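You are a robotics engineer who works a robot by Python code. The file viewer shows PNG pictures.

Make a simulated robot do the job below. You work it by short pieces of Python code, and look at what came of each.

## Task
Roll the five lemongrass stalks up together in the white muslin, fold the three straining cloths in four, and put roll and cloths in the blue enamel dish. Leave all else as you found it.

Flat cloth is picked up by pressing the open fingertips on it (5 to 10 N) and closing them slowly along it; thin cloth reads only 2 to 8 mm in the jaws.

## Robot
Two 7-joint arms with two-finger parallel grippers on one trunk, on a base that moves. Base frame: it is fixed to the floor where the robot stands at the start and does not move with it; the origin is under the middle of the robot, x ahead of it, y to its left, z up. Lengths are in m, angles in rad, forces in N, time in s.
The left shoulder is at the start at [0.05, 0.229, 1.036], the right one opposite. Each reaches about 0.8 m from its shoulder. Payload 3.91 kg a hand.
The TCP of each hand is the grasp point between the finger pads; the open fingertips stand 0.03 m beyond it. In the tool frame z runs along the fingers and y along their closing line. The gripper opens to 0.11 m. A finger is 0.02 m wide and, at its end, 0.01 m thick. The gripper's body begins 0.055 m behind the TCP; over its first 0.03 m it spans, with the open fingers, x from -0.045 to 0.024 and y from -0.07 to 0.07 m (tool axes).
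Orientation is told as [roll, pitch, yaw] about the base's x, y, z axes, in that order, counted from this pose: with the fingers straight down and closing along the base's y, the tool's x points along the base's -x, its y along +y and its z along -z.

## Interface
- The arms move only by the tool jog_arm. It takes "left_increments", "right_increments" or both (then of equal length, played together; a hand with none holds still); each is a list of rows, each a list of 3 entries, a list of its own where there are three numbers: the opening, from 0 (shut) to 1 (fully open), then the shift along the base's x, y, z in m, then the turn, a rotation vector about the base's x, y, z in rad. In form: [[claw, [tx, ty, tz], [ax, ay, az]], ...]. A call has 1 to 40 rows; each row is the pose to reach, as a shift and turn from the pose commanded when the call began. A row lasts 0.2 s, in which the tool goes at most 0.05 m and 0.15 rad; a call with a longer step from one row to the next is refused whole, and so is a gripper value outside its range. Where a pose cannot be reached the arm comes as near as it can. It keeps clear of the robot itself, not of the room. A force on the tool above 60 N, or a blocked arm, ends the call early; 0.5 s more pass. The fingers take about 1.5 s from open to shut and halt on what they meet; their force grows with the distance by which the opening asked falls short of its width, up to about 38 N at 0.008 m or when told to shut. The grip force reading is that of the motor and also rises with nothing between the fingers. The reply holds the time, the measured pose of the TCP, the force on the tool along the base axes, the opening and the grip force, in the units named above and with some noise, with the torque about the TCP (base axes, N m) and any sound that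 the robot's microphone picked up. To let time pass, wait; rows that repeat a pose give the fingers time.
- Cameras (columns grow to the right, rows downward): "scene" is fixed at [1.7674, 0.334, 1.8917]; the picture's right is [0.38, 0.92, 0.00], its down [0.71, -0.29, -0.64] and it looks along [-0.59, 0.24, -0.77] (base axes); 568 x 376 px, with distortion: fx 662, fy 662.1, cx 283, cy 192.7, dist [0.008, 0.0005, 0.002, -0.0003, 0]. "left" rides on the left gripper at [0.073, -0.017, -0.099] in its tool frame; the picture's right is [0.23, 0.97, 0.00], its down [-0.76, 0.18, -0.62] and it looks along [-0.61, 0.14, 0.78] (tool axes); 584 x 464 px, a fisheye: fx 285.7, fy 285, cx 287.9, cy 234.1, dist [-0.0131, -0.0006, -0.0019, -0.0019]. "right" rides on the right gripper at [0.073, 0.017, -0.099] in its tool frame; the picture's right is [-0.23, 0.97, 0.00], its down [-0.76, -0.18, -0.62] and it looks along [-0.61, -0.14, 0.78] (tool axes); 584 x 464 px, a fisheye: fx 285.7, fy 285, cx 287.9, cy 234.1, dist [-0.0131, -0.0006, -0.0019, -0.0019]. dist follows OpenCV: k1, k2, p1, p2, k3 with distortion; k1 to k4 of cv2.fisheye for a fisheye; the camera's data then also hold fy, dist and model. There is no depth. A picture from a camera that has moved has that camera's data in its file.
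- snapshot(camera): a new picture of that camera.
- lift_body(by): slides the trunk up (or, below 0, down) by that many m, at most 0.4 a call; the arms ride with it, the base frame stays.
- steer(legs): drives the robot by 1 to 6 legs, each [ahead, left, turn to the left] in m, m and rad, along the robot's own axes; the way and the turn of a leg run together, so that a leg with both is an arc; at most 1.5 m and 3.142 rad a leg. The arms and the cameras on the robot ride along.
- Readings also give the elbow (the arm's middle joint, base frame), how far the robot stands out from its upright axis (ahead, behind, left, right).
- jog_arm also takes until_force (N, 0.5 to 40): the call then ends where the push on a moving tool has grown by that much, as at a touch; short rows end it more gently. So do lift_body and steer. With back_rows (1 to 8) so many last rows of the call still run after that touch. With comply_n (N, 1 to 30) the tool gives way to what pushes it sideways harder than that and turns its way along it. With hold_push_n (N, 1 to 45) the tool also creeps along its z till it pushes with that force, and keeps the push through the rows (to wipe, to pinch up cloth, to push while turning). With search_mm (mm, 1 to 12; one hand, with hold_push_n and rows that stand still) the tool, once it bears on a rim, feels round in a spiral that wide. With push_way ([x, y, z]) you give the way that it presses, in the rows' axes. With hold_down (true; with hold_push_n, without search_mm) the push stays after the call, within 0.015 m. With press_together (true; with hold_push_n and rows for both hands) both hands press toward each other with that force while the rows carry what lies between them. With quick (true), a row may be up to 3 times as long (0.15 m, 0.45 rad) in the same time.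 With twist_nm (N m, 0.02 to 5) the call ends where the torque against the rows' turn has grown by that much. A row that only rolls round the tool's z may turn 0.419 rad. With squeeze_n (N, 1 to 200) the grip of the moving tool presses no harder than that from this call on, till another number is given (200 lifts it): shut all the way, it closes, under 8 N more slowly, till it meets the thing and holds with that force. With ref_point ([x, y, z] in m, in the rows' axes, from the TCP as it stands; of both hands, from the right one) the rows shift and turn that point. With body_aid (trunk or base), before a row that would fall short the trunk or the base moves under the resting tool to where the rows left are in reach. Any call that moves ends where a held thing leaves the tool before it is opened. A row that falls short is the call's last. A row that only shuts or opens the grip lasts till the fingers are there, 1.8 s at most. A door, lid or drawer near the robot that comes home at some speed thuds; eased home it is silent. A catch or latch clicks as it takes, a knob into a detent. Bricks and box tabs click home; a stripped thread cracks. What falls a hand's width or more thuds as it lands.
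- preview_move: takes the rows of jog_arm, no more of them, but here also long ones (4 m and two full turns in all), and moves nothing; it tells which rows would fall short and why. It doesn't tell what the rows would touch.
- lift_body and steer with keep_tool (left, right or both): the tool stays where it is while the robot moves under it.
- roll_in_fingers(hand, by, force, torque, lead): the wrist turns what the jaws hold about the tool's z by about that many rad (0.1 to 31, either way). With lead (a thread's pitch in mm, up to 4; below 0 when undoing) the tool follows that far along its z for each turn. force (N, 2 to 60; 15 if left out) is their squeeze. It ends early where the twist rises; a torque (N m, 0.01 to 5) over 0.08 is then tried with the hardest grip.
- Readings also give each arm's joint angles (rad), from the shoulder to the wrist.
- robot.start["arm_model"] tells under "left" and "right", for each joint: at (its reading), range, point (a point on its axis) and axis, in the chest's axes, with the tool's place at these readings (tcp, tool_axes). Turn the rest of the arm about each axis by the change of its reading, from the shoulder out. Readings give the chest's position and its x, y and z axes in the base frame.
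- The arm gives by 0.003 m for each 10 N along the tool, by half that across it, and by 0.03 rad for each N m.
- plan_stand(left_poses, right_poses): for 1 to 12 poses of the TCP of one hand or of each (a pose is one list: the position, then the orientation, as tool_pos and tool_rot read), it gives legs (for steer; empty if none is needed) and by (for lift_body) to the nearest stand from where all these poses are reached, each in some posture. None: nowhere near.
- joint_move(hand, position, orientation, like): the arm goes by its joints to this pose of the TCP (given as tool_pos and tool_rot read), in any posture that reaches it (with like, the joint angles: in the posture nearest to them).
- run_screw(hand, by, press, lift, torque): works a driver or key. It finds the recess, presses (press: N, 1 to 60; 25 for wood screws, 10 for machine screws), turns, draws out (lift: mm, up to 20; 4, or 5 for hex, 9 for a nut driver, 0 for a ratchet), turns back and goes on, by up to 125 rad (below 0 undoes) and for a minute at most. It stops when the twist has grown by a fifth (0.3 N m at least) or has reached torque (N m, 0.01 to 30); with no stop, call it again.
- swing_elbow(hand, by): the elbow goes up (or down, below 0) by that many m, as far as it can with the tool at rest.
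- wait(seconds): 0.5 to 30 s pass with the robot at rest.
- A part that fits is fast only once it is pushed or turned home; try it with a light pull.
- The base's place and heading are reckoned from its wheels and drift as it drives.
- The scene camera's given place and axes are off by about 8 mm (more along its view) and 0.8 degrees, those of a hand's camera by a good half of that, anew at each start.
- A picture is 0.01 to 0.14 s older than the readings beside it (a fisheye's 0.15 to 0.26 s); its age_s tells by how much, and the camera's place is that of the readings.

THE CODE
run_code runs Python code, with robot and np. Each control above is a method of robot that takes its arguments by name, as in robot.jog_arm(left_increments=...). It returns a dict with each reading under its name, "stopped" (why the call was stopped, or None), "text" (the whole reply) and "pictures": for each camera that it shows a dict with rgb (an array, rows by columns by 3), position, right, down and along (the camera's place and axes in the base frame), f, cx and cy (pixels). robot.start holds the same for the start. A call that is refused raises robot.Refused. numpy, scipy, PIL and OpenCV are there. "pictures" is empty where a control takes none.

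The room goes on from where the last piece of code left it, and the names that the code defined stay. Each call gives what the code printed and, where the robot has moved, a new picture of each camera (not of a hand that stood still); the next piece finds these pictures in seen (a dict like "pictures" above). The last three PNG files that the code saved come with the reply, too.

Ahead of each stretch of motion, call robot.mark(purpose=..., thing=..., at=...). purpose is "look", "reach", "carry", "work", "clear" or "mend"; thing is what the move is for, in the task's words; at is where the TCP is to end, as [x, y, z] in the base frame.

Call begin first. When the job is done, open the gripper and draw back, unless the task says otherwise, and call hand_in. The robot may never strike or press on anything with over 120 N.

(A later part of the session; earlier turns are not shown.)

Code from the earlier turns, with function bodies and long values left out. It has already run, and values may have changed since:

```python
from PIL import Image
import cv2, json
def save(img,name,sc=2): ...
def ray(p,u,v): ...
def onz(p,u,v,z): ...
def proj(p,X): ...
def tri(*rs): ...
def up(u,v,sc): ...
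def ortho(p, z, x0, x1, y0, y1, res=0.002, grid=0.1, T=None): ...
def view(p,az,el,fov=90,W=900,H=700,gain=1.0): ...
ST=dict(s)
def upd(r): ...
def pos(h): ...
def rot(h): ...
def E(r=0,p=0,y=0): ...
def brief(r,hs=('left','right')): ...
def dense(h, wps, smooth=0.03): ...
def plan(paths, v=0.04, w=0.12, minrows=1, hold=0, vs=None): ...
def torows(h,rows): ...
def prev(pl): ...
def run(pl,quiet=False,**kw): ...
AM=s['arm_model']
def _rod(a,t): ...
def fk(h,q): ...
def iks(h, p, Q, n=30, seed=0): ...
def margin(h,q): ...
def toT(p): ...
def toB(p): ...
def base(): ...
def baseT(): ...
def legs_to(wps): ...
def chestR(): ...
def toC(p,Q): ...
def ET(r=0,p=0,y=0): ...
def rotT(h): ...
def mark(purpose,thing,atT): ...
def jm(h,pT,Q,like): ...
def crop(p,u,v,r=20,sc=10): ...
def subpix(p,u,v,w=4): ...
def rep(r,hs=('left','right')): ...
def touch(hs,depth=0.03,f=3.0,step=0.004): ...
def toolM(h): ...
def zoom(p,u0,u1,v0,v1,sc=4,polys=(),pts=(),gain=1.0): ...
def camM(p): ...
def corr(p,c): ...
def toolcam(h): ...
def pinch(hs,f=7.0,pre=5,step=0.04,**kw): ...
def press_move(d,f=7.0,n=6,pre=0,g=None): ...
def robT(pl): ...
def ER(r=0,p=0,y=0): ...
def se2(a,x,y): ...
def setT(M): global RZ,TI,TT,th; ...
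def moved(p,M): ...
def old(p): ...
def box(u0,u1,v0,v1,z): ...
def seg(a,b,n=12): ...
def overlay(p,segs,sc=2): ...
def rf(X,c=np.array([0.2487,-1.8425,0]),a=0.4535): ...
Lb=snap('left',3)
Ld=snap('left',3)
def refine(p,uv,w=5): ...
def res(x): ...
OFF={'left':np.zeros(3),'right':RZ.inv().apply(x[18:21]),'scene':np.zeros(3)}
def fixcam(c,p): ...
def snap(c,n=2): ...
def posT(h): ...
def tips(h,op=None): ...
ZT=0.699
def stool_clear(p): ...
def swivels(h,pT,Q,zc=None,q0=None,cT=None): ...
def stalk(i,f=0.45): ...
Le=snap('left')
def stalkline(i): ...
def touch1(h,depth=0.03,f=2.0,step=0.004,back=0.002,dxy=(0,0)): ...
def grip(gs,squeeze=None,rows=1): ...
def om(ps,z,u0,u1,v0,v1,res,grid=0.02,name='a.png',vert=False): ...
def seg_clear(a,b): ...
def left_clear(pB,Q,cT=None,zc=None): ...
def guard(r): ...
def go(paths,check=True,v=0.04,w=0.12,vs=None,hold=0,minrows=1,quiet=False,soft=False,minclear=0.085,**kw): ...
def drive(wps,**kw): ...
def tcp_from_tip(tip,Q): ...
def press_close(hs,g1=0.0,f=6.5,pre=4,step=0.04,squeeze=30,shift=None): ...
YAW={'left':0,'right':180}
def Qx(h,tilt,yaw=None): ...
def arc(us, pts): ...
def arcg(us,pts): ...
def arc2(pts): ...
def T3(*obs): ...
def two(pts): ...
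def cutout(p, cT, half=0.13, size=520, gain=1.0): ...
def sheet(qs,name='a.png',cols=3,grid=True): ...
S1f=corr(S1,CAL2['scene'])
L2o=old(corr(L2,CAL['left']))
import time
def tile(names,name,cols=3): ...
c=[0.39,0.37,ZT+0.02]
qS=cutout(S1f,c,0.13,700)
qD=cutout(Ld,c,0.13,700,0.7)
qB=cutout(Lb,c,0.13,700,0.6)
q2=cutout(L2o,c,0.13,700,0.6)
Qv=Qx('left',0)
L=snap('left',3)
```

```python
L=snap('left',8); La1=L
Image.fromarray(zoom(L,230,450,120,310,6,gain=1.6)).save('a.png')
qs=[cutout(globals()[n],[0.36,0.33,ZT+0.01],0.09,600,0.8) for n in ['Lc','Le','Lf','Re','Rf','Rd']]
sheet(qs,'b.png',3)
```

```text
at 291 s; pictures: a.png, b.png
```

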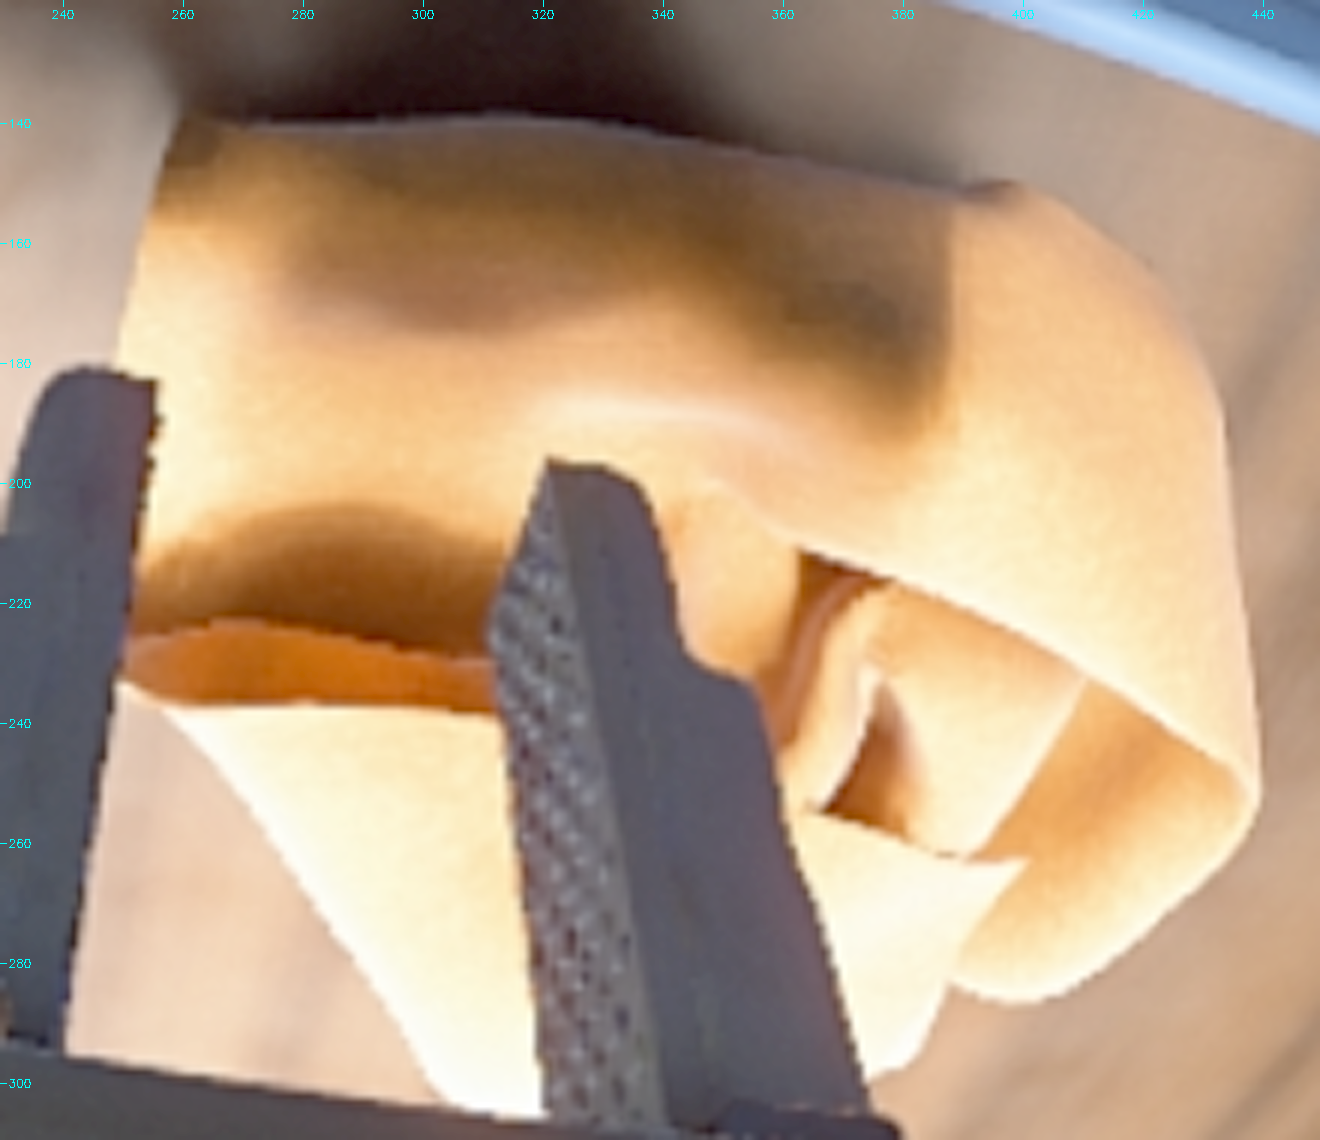

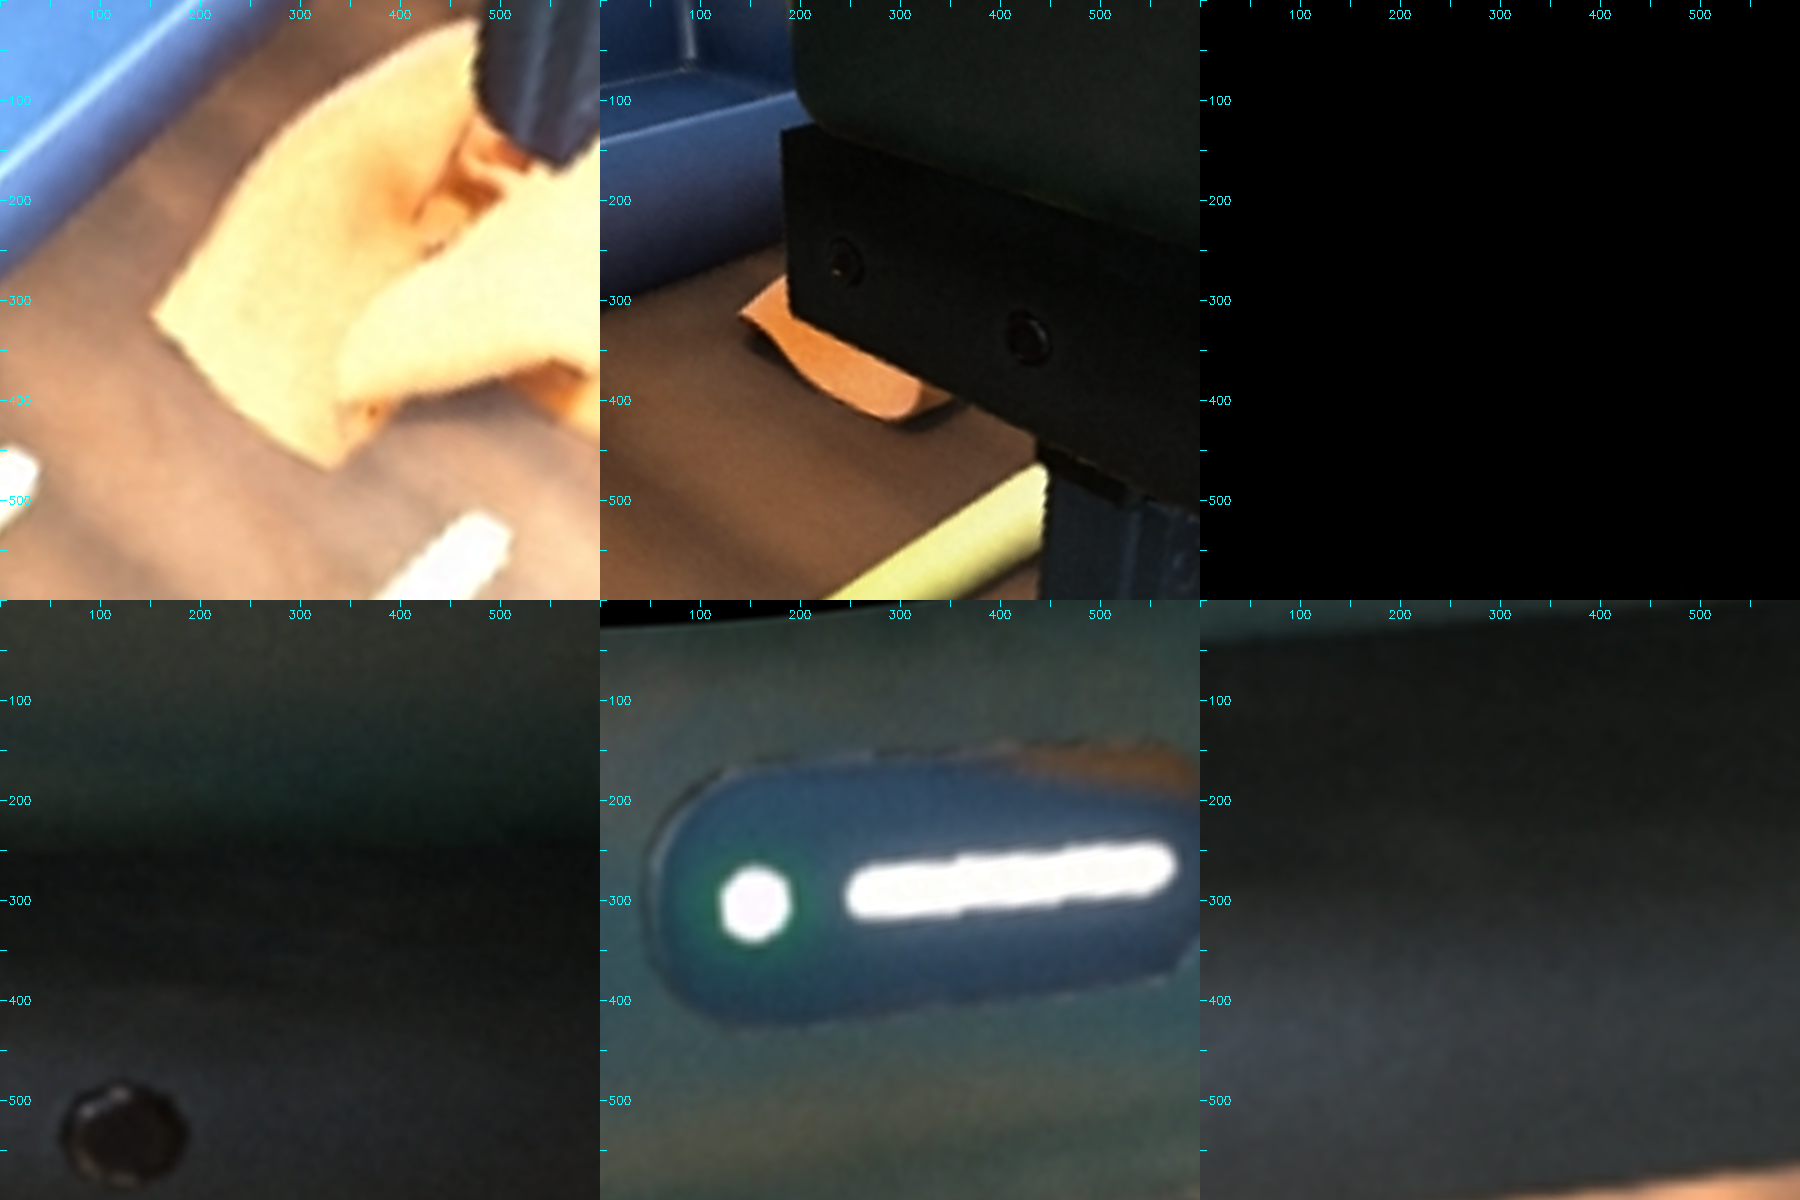

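```python
qE=cutout(Le,[0.36,0.33,ZT+0.01],0.09,600,0.8)
print(T3((L,260,139),(qS,87,397)), T3((L,260,139),(qE,138,313)), T3((L,260,139),(qD,98,432)))
for z in (0.701,0.705,0.71,0.715): print(z,toT(onz(L,260,139,z)),toT(onz(L,249,178,z)))
```

```text
(array([0.3286, 0.2897, 0.7079]), array([0.0025, 0.0025])) (array([0.3291, 0.2898, 0.7068]), array([0.0025, 0.0025])) (array([0.329 , 0.2911, 0.7086]), array([0.0039, 0.0039]))
0.701 [0.3298 0.2875 0.701 ] [0.3633 0.2848 0.701 ]
0.705 [0.3284 0.2876 0.705 ] [0.3612 0.2849 0.705 ]
0.71 [0.3266 0.2876 0.71  ] [0.3586 0.2851 0.71  ]
0.715 [0.3248 0.2877 0.715 ] [0.356  0.2852 0.715 ]
at 291 s; pictures: none, as the robot has not moved
```

```python
mark('reach','straining cloth (orange)',[0.340,0.3005,0.7335])
r=go({'left':[([0.340,0.3005,0.77],Qv,0.3),([0.340,0.3005,0.7345],Qv,0.3)]},vs=[0.025,0.015])
r=press_close(['left'],pre=3)
L=snap('left',3)
Image.fromarray(zoom(L,180,450,100,320,4,gain=1.3)).save('a.png')
```

```text
t=292.1 stopped=None
  left [0.3406 0.3011 0.737 ] [ 0.   0.3 -0.3] F [0.2, -0.2, 1.9] open 0.0336 gf 0.0
  # stops so far: 2
  elbows [0.3417 0.0158 1.0191] [0.9886 0.0709 1.0479]
t=300.5 stopped=None
  left [0.3407 0.3029 0.7363] [ 0.5  0.2 -0.3] F [0.4, 0.7, 7.0] open 0.0104 gf 22.7
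  # stops so far: 2
at 300 s; pictures: scene, left, a.png
```

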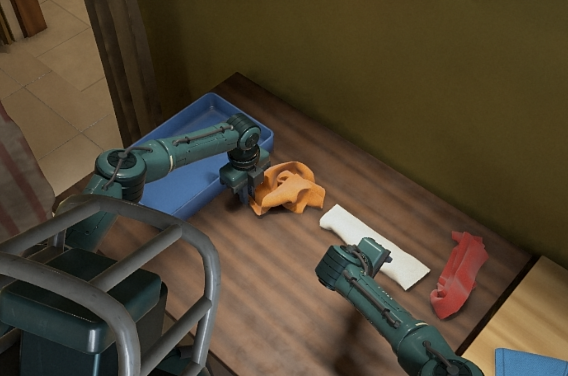

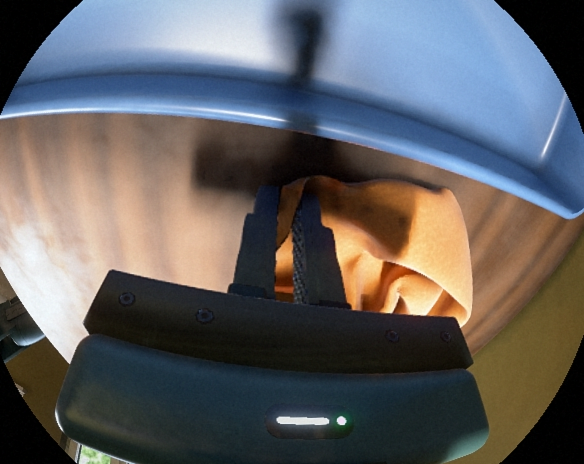

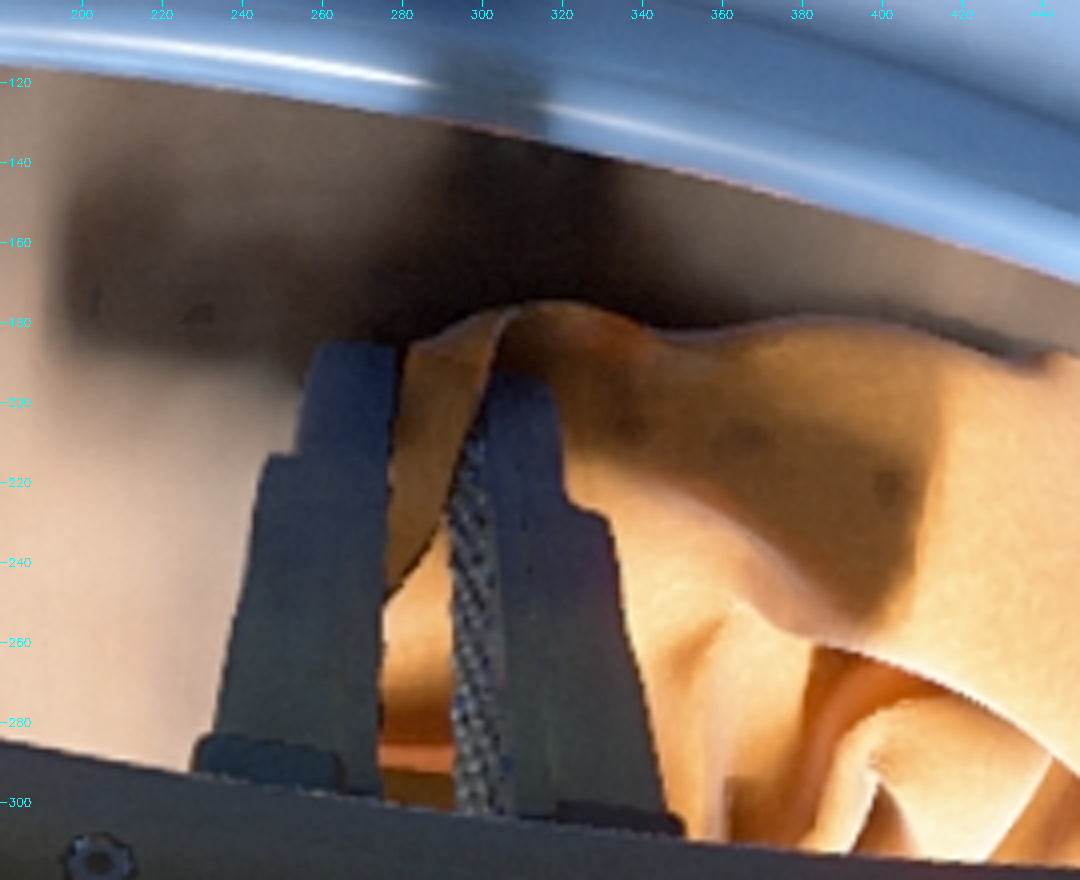

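```python
def Qy(h,pitch,yaw=None,tilt=0,pan=0): return ET()*E(y=pan)*E(tilt,0,0)*E(0,pitch,0)*E(y=YAW[h] if yaw is None else yaw)
def pv(paths,**kw):
    pb={h:[((None if x[0] is None else toB(np.array(x[0],float)+OFF[h])),)+tuple(x[1:]) for x in wp] for h,wp in paths.items()}
    pl=plan(pb,**kw); n=len(next(iter(pl.values()))); idx=np.unique(np.linspace(0,n-1,min(n,40)).round().astype(int))
    t=robot.preview_move(**{h+'_increments':torows(h,[rw[i] for i in idx]) for h,rw in pl.items()})['text']
    cl=min(left_clear(p,q) for g,p,q in pl['left']) if 'left' in pl else None
    print(n,'rows; clear',cl,'|',t[:600])
P={'left':[([0.36,0.28,0.86],Qv,0),([0.46,0.22,1.0],Qx('left',15),0),([0.53,0.19,1.12],Qx('left',30),0)],
   'right':[([0.72,0.26,0.87],Qy('right',15,tilt=30),0.5),([0.73,0.22,0.93],Qy('right',40,tilt=12),0.6),([0.73,0.19,0.96],Qy('right',60),0.7)]}
pv(P)
print(ST['left_joint angles'],ST['right_joint angles'],AM['left']['rg'],AM['right']['rg'])
```

```text
13 rows; clear 0.0833364854861383 | every row is in reach
[1.299, 0.621, -1.641, 0.691, 1.602, -1.248, -1.508] [1.452, 0.141, -1.843, 1.4, 0.761, -1.155, -0.016] [[-1.1519  2.9671]
 [-0.4014  2.5656]
 [-2.5656  2.5656]
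 [ 0.0349  2.5133]
 [-2.8623  2.8623]
 [-2.0071  2.0071]
 [-3.002   3.002 ]] [[-1.1519  2.9671]
 [-0.4014  2.5656]
 [-2.5656  2.5656]
 [ 0.0349  2.5133]
 [-2.8623  2.8623]
 [-2.0071  2.0071]
 [-3.002   3.002 ]]
at 300 s; pictures: scene
```

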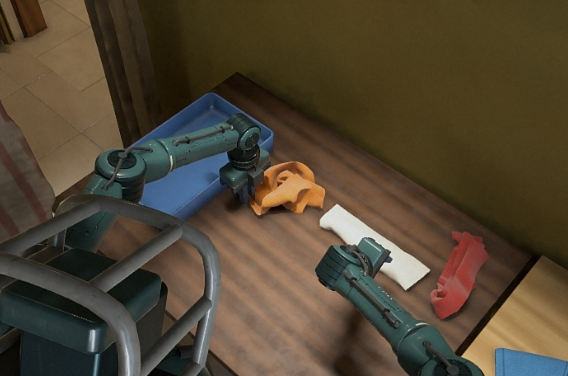

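```python
P={'left':[([0.37,0.29,0.86],Qv,0),([0.48,0.25,1.0],Qx('left',8),0),([0.56,0.23,1.11],Qx('left',15),0)],
   'right':[([0.74,0.27,0.87],Qy('right',15,tilt=30),0.5),([0.76,0.24,0.93],Qy('right',40,tilt=12),0.6),([0.77,0.22,0.96],Qy('right',60),0.7)]}
pv(P)
mark('work','straining cloth (orange): lift by a corner to shake it out',[0.56,0.23,1.11])
r=go(P,v=0.035,hold=2)
L=snap('left',3); R=snap('right',3); S=snap('scene',4)
Image.fromarray(np.hstack([L['rgb'],R['rgb']])).save('a.png')
sheet([cutout(S,[0.56,0.23,0.9],0.25,700),cutout(R,[0.56,0.23,0.9],0.25,700)],'b.png',2)
```

```text
13 rows; clear 0.127250019943988 | every row is in reach
t=303.8 stopped=None
  left [0.5599 0.2277 1.1057] [14.7  0.1  0.2] F [0.0, 0.0, -1.0] open 0.0025 gf 38.3
  right [0.7697 0.222  0.9593] [ -0.1 -60.1 179.9] F [0.7, 0.2, 0.0] open 0.0759 gf 0.1
  # stops so far: 2
  elbows [0.3382 0.0036 1.189 ] [1.1488 0.0052 1.021 ]
at 309 s; pictures: scene, right, left, a.png, b.png
```

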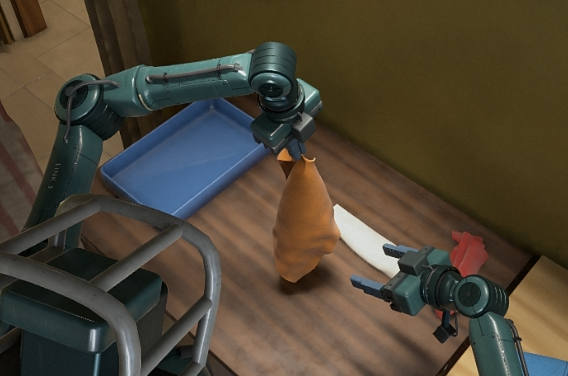

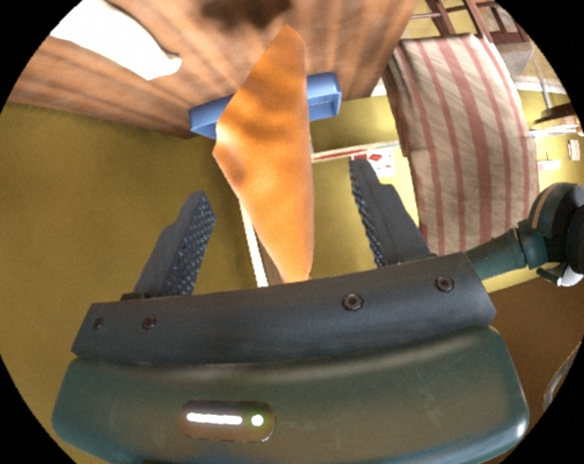

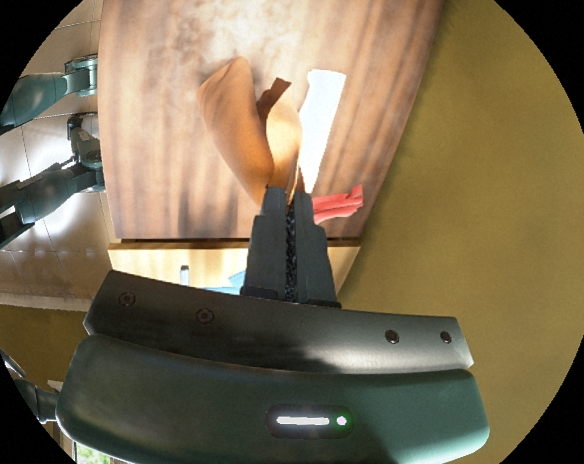

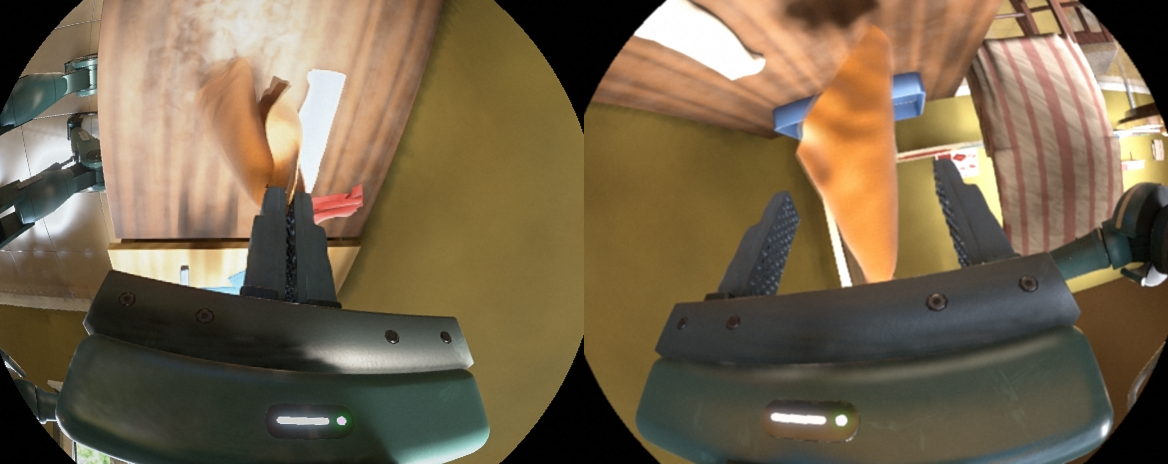

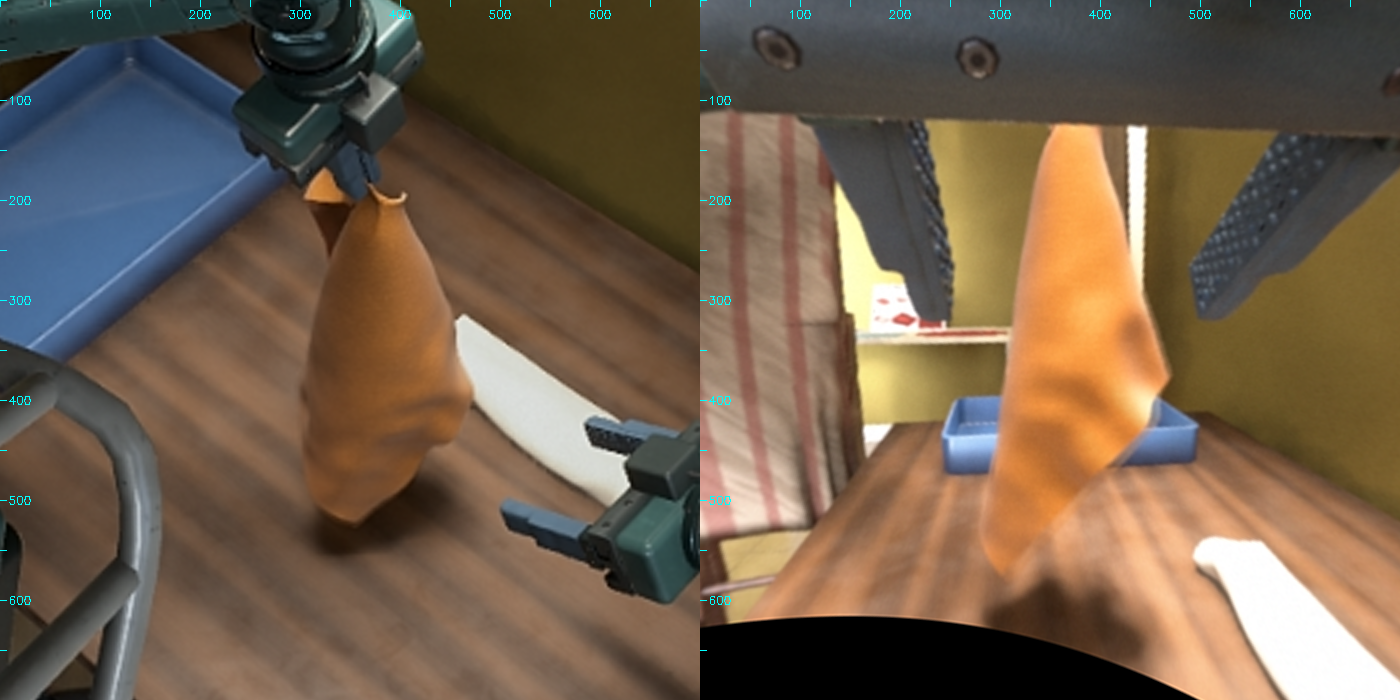

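```python
time.sleep(2.0)
L=snap('left',2); R=snap('right',2); S=snap('scene',3)
qS=cutout(S,[0.55,0.23,0.93],0.2,800,1.2); qR=cutout(R,[0.55,0.23,0.91],0.2,800)
sheet([qS,qR],'b.png',2)
Image.fromarray(zoom(L,170,370,30,240,5,gain=1.1)).save('a.png')
```

```text
at 309 s; pictures: b.png, a.png
```

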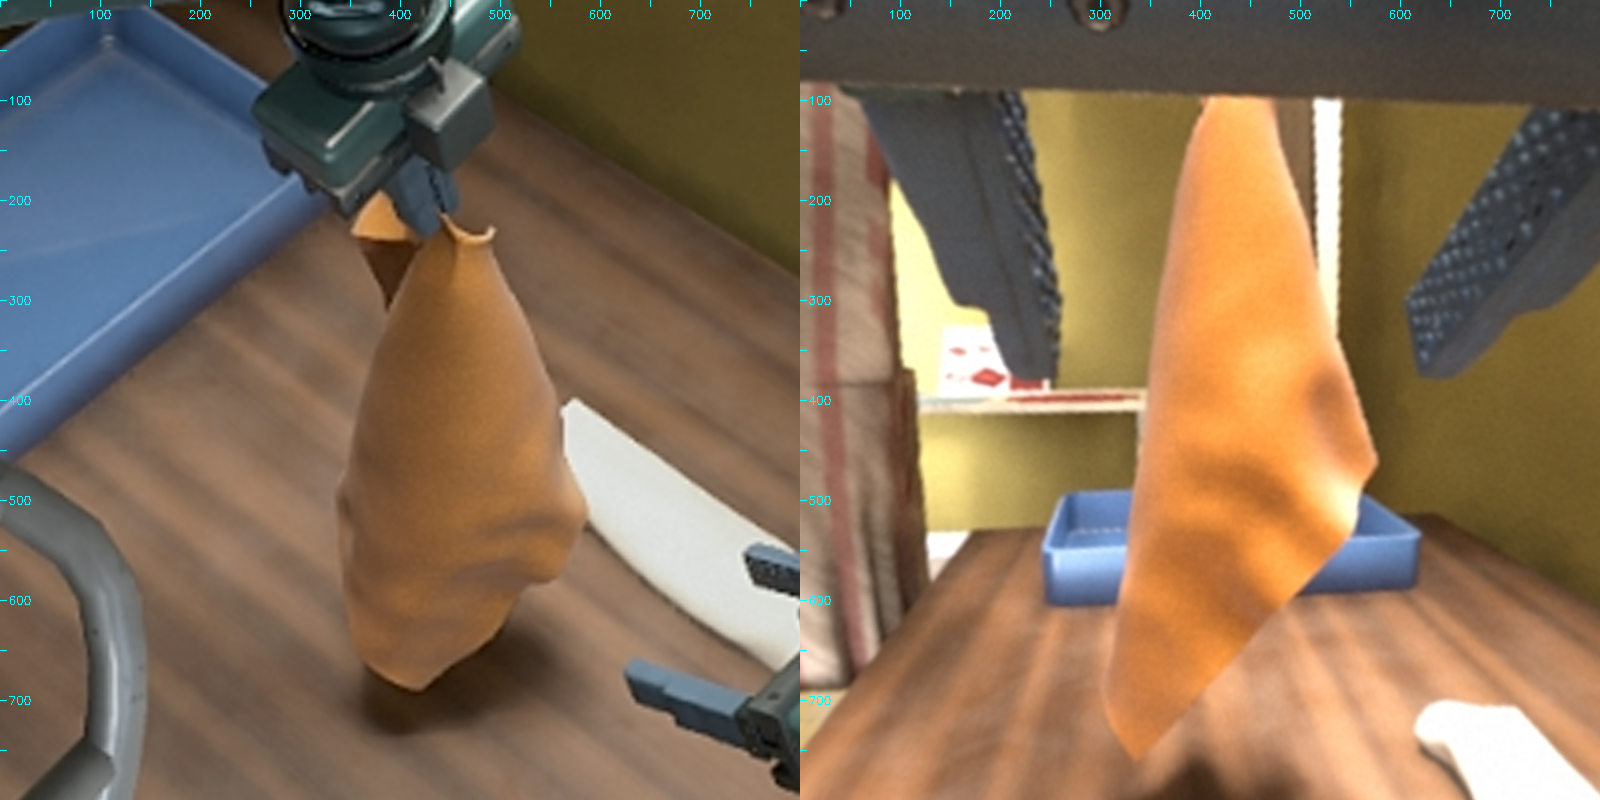

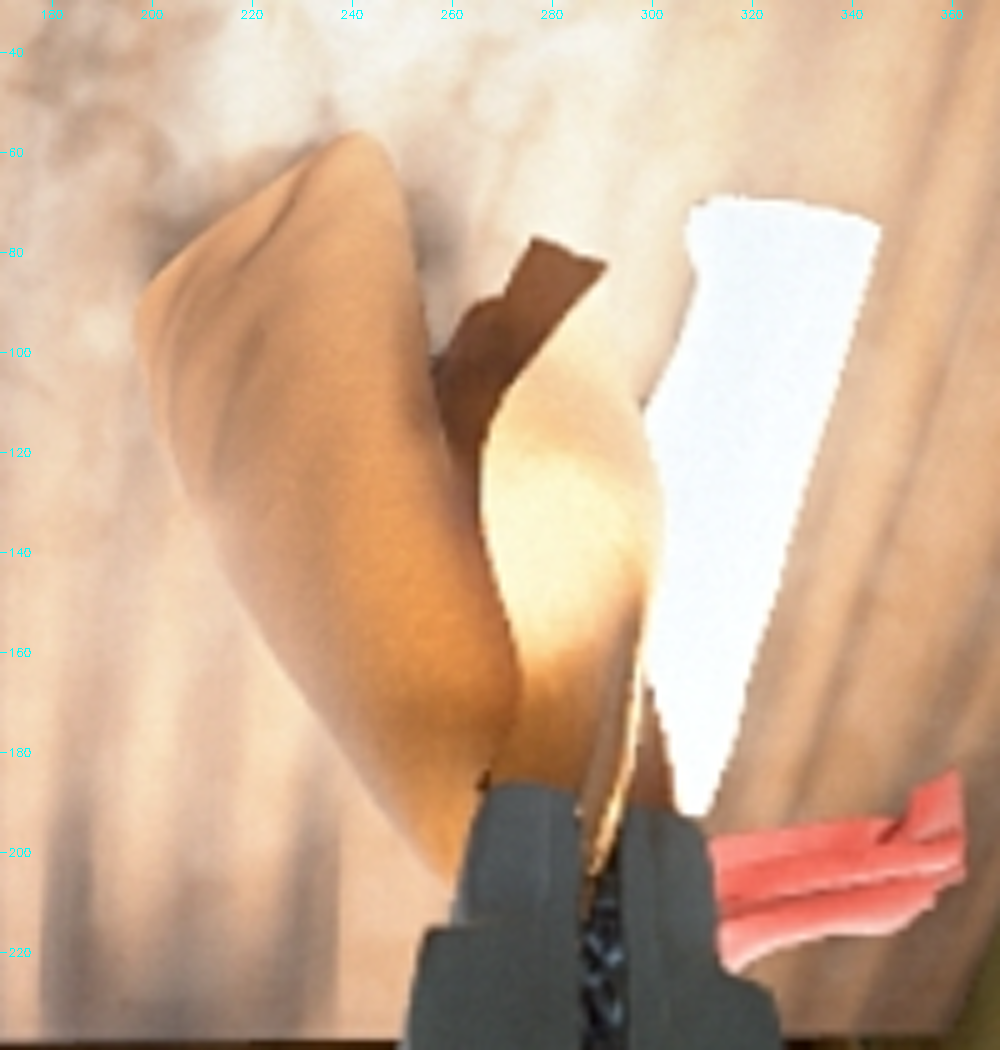

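```python
def epi(p1,uv,p2,ds):
    o,d=ray(p1,*uv); return [(np.round(toT(o+d*s),3),np.round(proj(p2,o+d*s))) for s in ds]
print('tips',[toT(t) for t in tips('left')])
print('bottom',T3((qR,338,760),(qS,415,690)))
for x in epi(qR,(338,760),qS,np.arange(0.34,0.48,0.02)): print('  ',x, np.round(proj(L,toB(x[0]))))
print('side',T3((qR,578,462),(qS,588,515)))
for x in epi(qR,(578,462),qS,np.arange(0.26,0.44,0.02)): print('  ',x, np.round(proj(L,toB(x[0]))))
print('side2',T3((qR,555,535),(qS,555,580)))
print('flap',T3((L,291,82),(qS,352,236)),T3((L,276,77),(qS,352,236)),T3((L,266,130),(qS,352,236)))
print('lobe',T3((L,241,56),(qS,338,495)),T3((L,197,92),(qS,338,495)))
```

```text
tips [array([[0.5698, 0.2341, 1.0763],
       [0.5498, 0.234 , 1.0764],
       [0.5499, 0.2244, 1.0738],
       [0.5699, 0.2244, 1.0738]]), array([[0.5698, 0.2365, 1.077 ],
       [0.5498, 0.2365, 1.077 ],
       [0.5498, 0.2461, 1.0796],
       [0.5698, 0.2462, 1.0795]])]
bottom (array([0.5933, 0.1963, 0.7483]), array([0.0015, 0.0015]))
   (array([0.606, 0.198, 0.758]), array([434., 690.])) [205. 116.]
   (array([0.589, 0.197, 0.747]), array([411., 683.])) [206. 104.]
   (array([0.572, 0.197, 0.736]), array([389., 676.])) [207.  93.]
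   (array([0.556, 0.197, 0.725]), array([367., 670.])) [208.  82.]
   (array([0.539, 0.197, 0.713]), array([346., 663.])) [210.  71.]
   (array([0.522, 0.197, 0.702]), array([325., 657.])) [211.  61.]
   (array([0.505, 0.197, 0.691]), array([305., 651.])) [213.  51.]
side (array([0.6492, 0.2752, 0.8925]), array([0.0113, 0.0113]))
   (array([0.65 , 0.286, 0.897]), array([620., 483.])) [272. 187.]
   (array([0.631, 0.293, 0.893]), array([600., 460.])) [280. 173.]
   (array([0.613, 0.3  , 0.889]), array([581., 437.])) [288. 159.]
   (array([0.594, 0.306, 0.886]), array([562., 415.])) [295. 145.]
   (array([0.576, 0.313, 0.882]), array([544., 394.])) [303. 131.]
   (array([0.557, 0.32 , 0.878]), array([525., 372.])) [311. 117.]
   (array([0.539, 0.327, 0.875]), array([508., 351.])) [319. 104.]
   (array([0.52 , 0.333, 0.871]), array([490., 331.])) [327.  90.]
   (array([0.502, 0.34 , 0.867]), array([473., 311.])) [334.  77.]
side2 (array([0.6495, 0.2599, 0.8623]), array([0.0193, 0.0193]))
flap (array([0.5033, 0.2457, 1.0037]), array([0., 0.])) (array([0.5037, 0.2385, 1.0065]), array([0.0051, 0.0051])) (array([0.5283, 0.2235, 1.0416]), array([0.0025, 0.0025]))
lobe (array([0.5021, 0.2318, 0.8049]), array([0.0002, 0.0002])) (array([0.544 , 0.1853, 0.8874]), array([0.0036, 0.0036]))
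at 309 s; pictures: none, as the robot has not moved
```

```python
P={'left':[([0.56,0.235,1.11],Qx('left',8,-45),0),([0.56,0.24,1.11],Qx('left',0,-90),0)],
   'right':[([0.765,0.22,0.93],Qy('right',66),0.6),([0.745,0.22,0.91],Qy('right',70),0.5)]}
pv(P)
mark('reach','straining cloth (orange): second corner',[0.64,0.22,0.89])
r=go(P,v=0.03,w=0.12,hold=2)
time.sleep(2.5)
L=snap('left',2); R=snap('right',2); S=snap('scene',3)
qS=cutout(S,[0.57,0.23,0.92],0.2,800,1.2); qR=cutout(R,[0.60,0.23,0.88],0.15,800)
sheet([qS,qR],'b.png',2)
Image.fromarray(zoom(L,150,410,10,240,4,gain=1.1)).save('a.png')
```

```text
15 rows; clear 0.16859594824557317 | every row is in reach
t=312.9 stopped=None
  left [0.5597 0.2402 1.1103] [ -0.4   0.  -90. ] F [0.1, -0.2, -0.9] open 0.0025 gf 37.6
  right [0.7457 0.2187 0.9098] [  0.3 -70.2 179.8] F [0.7, -0.2, 0.3] open 0.0563 gf 0.0
  # stops so far: 2
  elbows [0.3781 0.0214 1.205 ] [ 1.1318 -0.0049  0.966 ]
at 314 s; pictures: scene, right, left, b.png, a.png
```

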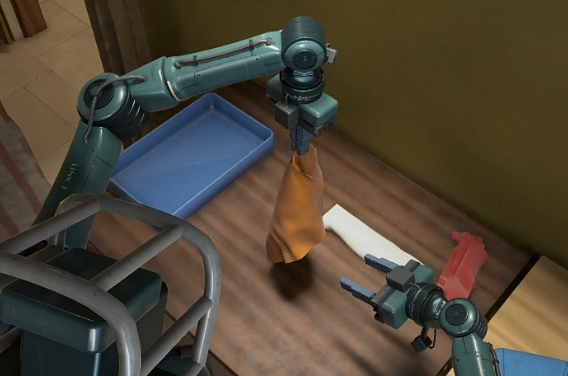

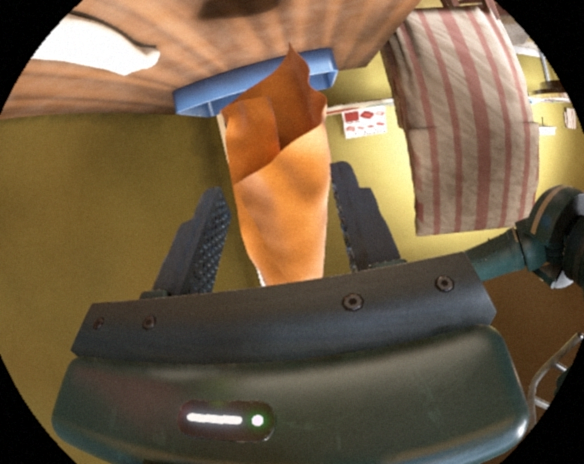

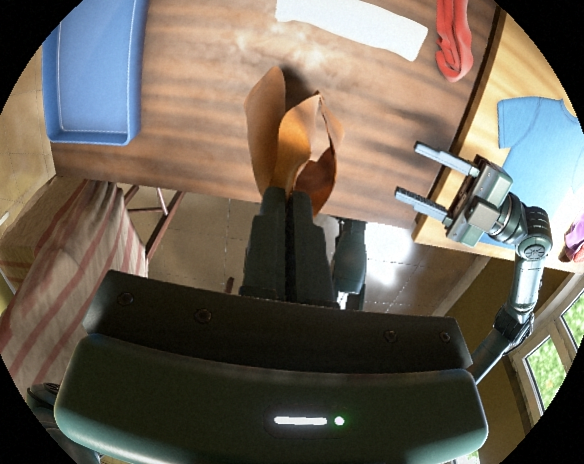

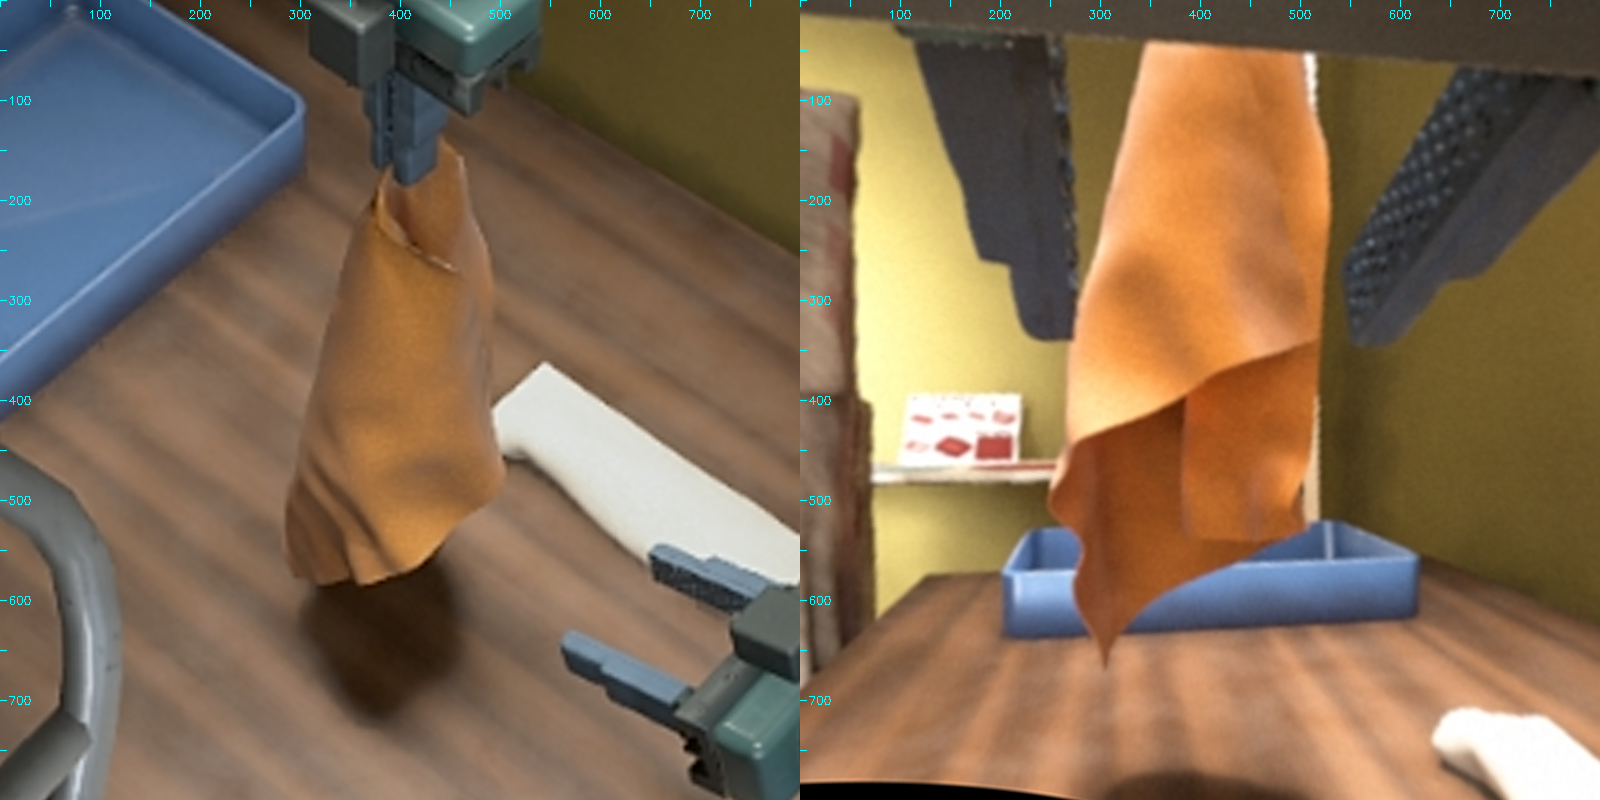

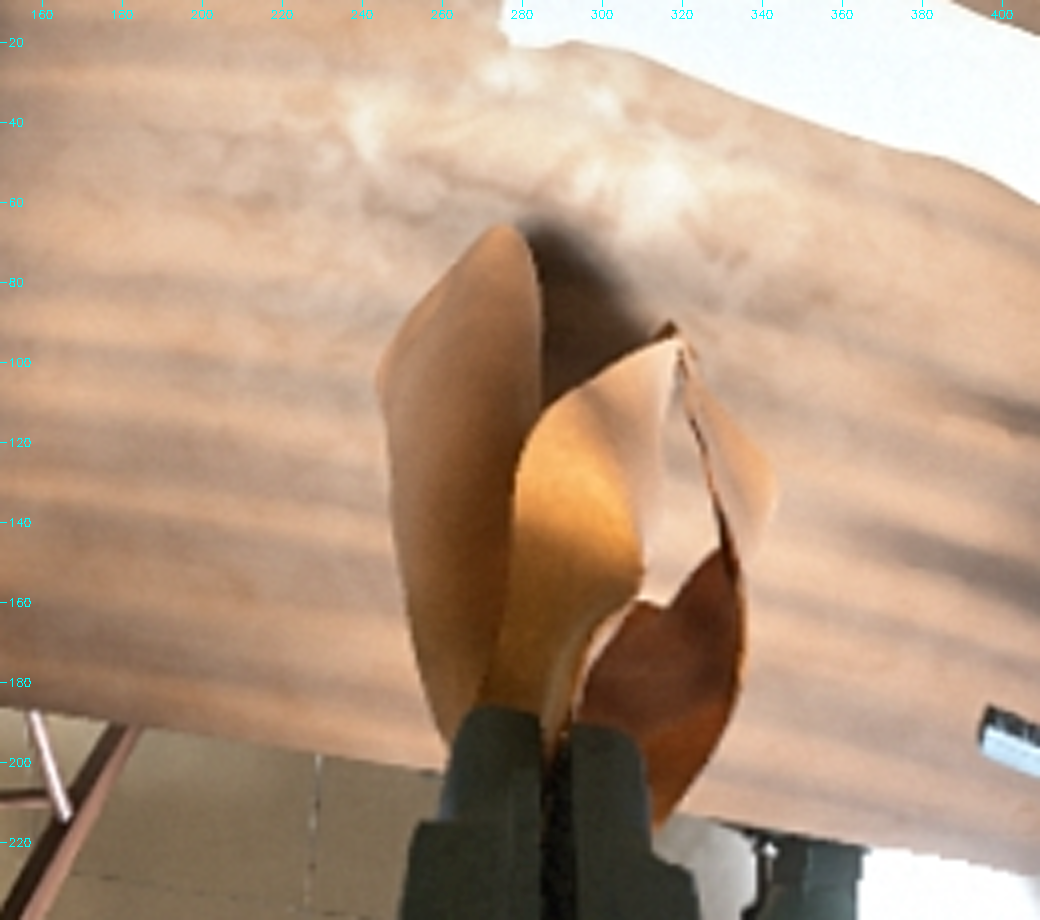

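```python
print('B',T3((qR,515,338),(L,318,91)),T3((qR,515,338),(qS,505,470)))
print('bulge',T3((qR,420,380),(L,343,132)),T3((qR,400,395),(qS,500,490)),T3((L,343,132),(qS,500,490)))
for x in epi(qR,(515,338),L,np.arange(0.2,0.34,0.02)): print('  ',x, np.round(proj(qS,toB(x[0]))))
print('C')
for x in epi(qR,(305,668),L,np.arange(0.3,0.42,0.02)): print('  ',x, np.round(proj(qS,toB(x[0]))))
print('edge')
for uv in [(460,355),(420,378),(350,415),(280,440)]:
    print(uv,[ (tuple(x[0]),tuple(x[1]),tuple(np.round(proj(qS,toB(x[0]))))) for x in epi(qR,uv,L,np.arange(0.22,0.29,0.02))])
print(ST['left_joint angles'],ST['right_joint angles'])
```

```text
B (array([0.5843, 0.281 , 0.9056]), array([0.0017, 0.0017])) (array([0.628 , 0.2565, 0.8967]), array([0.0099, 0.0099]))
bulge (array([0.6288, 0.2361, 0.8855]), array([0.0031, 0.0031])) (array([0.6279, 0.2331, 0.8845]), array([0.0075, 0.0075])) (array([0.6286, 0.2398, 0.8875]), array([0.0001, 0.0001]))
   (array([0.67 , 0.253, 0.896]), array([381., 133.])) [581. 509.]
   (array([0.651, 0.259, 0.898]), array([368., 125.])) [560. 479.]
   (array([0.632, 0.265, 0.9  ]), array([355., 116.])) [538. 449.]
   (array([0.613, 0.271, 0.902]), array([340., 107.])) [517. 419.]
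   (array([0.594, 0.276, 0.905]), array([325.,  99.])) [495. 390.]
   (array([0.575, 0.282, 0.907]), array([309.,  90.])) [475. 362.]
   (array([0.556, 0.288, 0.909]), array([292.,  81.])) [455. 333.]
   (array([0.537, 0.294, 0.911]), array([275.,  72.])) [435. 305.]
C
   (array([0.578, 0.195, 0.774]), array([292., 129.])) [368. 613.]
   (array([0.559, 0.195, 0.767]), array([280., 126.])) [342. 600.]
   (array([0.54 , 0.195, 0.761]), array([268., 122.])) [317. 587.]
   (array([0.522, 0.195, 0.754]), array([257., 119.])) [293. 576.]
   (array([0.503, 0.195, 0.747]), array([246., 116.])) [269. 564.]
   (array([0.484, 0.195, 0.741]), array([236., 114.])) [246. 552.]
edge
(460, 355) [((np.float64(0.647), np.float64(0.243), np.float64(0.893)), (np.float64(359.0), np.float64(135.0)), (np.float64(532.0), np.float64(500.0))), ((np.float64(0.627), np.float64(0.247), np.float64(0.895)), (np.float64(345.0), np.float64(128.0)), (np.float64(507.0), np.float64(471.0))), ((np.float64(0.608), np.float64(0.251), np.float64(0.896)), (np.float64(330.0), np.float64(121.0)), (np.float64(484.0), np.float64(445.0))), ((np.float64(0.588), np.float64(0.256), np.float64(0.898)), (np.float64(314.0), np.float64(113.0)), (np.float64(460.0), np.float64(415.0)))]
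(420, 378) [((np.float64(0.644), np.float64(0.231), np.float64(0.886)), (np.float64(352.0), np.float64(142.0)), (np.float64(512.0), np.float64(519.0))), ((np.float64(0.624), np.float64(0.234), np.float64(0.887)), (np.float64(338.0), np.float64(136.0)), (np.float64(485.0), np.float64(493.0))), ((np.float64(0.604), np.float64(0.237), np.float64(0.888)), (np.float64(323.0), np.float64(129.0)), (np.float64(459.0), np.float64(466.0))), ((np.float64(0.585), np.float64(0.24), np.float64(0.889)), (np.float64(307.0), np.float64(123.0)), (np.float64(435.0), np.float64(442.0)))]
(350, 415) [((np.float64(0.641), np.float64(0.209), np.float64(0.874)), (np.float64(343.0), np.float64(153.0)), (np.float64(478.0), np.float64(556.0))), ((np.float64(0.621), np.float64(0.21), np.float64(0.874)), (np.float64(329.0), np.float64(149.0)), (np.float64(449.0), np.float64(533.0))), ((np.float64(0.601), np.float64(0.211), np.float64(0.874)), (np.float64(314.0), np.float64(144.0)), (np.float64(420.0), np.float64(510.0))), ((np.float64(0.581), np.float64(0.212), np.float64(0.874)), (np.float64(298.0), np.float64(140.0)), (np.float64(392.0), np.float64(488.0)))]
(280, 440) [((np.float64(0.641), np.float64(0.187), np.float64(0.867)), (np.float64(338.0), np.float64(166.0)), (np.float64(448.0), np.float64(592.0))), ((np.float64(0.621), np.float64(0.186), np.float64(0.866)), (np.float64(323.0), np.float64(163.0)), (np.float64(417.0), np.float64(572.0))), ((np.float64(0.601), np.float64(0.186), np.float64(0.865)), (np.float64(308.0), np.float64(160.0)), (np.float64(387.0), np.float64(551.0))), ((np.float64(0.581), np.float64(0.185), np.float64(0.865)), (np.float64(293.0), np.float64(157.0)), (np.float64(357.0), np.float64(530.0)))]
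[1.988, 0.487, -1.576, 1.21, 1.854, -1.88, -2.382] [1.047, 0.63, -1.171, 1.524, 2.208, -0.852, -1.176]
at 314 s; pictures: none, as the robot has not moved
```

```python
Ql=Qx('left',0,-100)
P={'left':[([0.555,0.22,1.055],Qx('left',0,-95),0),([0.62,0.235,1.0],Ql,0),([0.69,0.245,0.91],Ql,0),([0.735,0.25,0.80],Qx('left',0,-90),0)],
   'right':[([0.81,0.21,0.93],Qy('right',66),0.5),([0.88,0.21,0.95],Qy('right',60),0.5),([0.92,0.21,0.96],Qy('right',55),0.5),([0.93,0.21,0.96],Qy('right',55),0.5)]}
pv(P)
mark('work','straining cloth (orange): trail it down to free a true corner',[0.735,0.25,0.80])
r=go(P,v=0.03)
L=snap('left',2); R=snap('right',2); S=snap('scene',4)
om([S,L],ZT+0.003,0.42,0.86,0.05,0.45,0.0006,0.02,'a.png')
```

```text
11 rows; clear 0.18886029354038014 | every row is in reach
t=316.8 stopped=None
  left [0.7348 0.2501 0.7992] [  0.4  -0.1 -90.2] F [0.1, -0.3, -0.4] open 0.0025 gf 37.8
  right [0.9295 0.2102 0.9605] [   0.   -54.6 -179.7] F [0.8, -0.2, 0.1] open 0.0563 gf 0.0
  # stops so far: 2
  elbows [0.5015 0.0718 1.057 ] [ 1.216  -0.0612  1.0359]
at 317 s; pictures: scene, right, left, a.png
```

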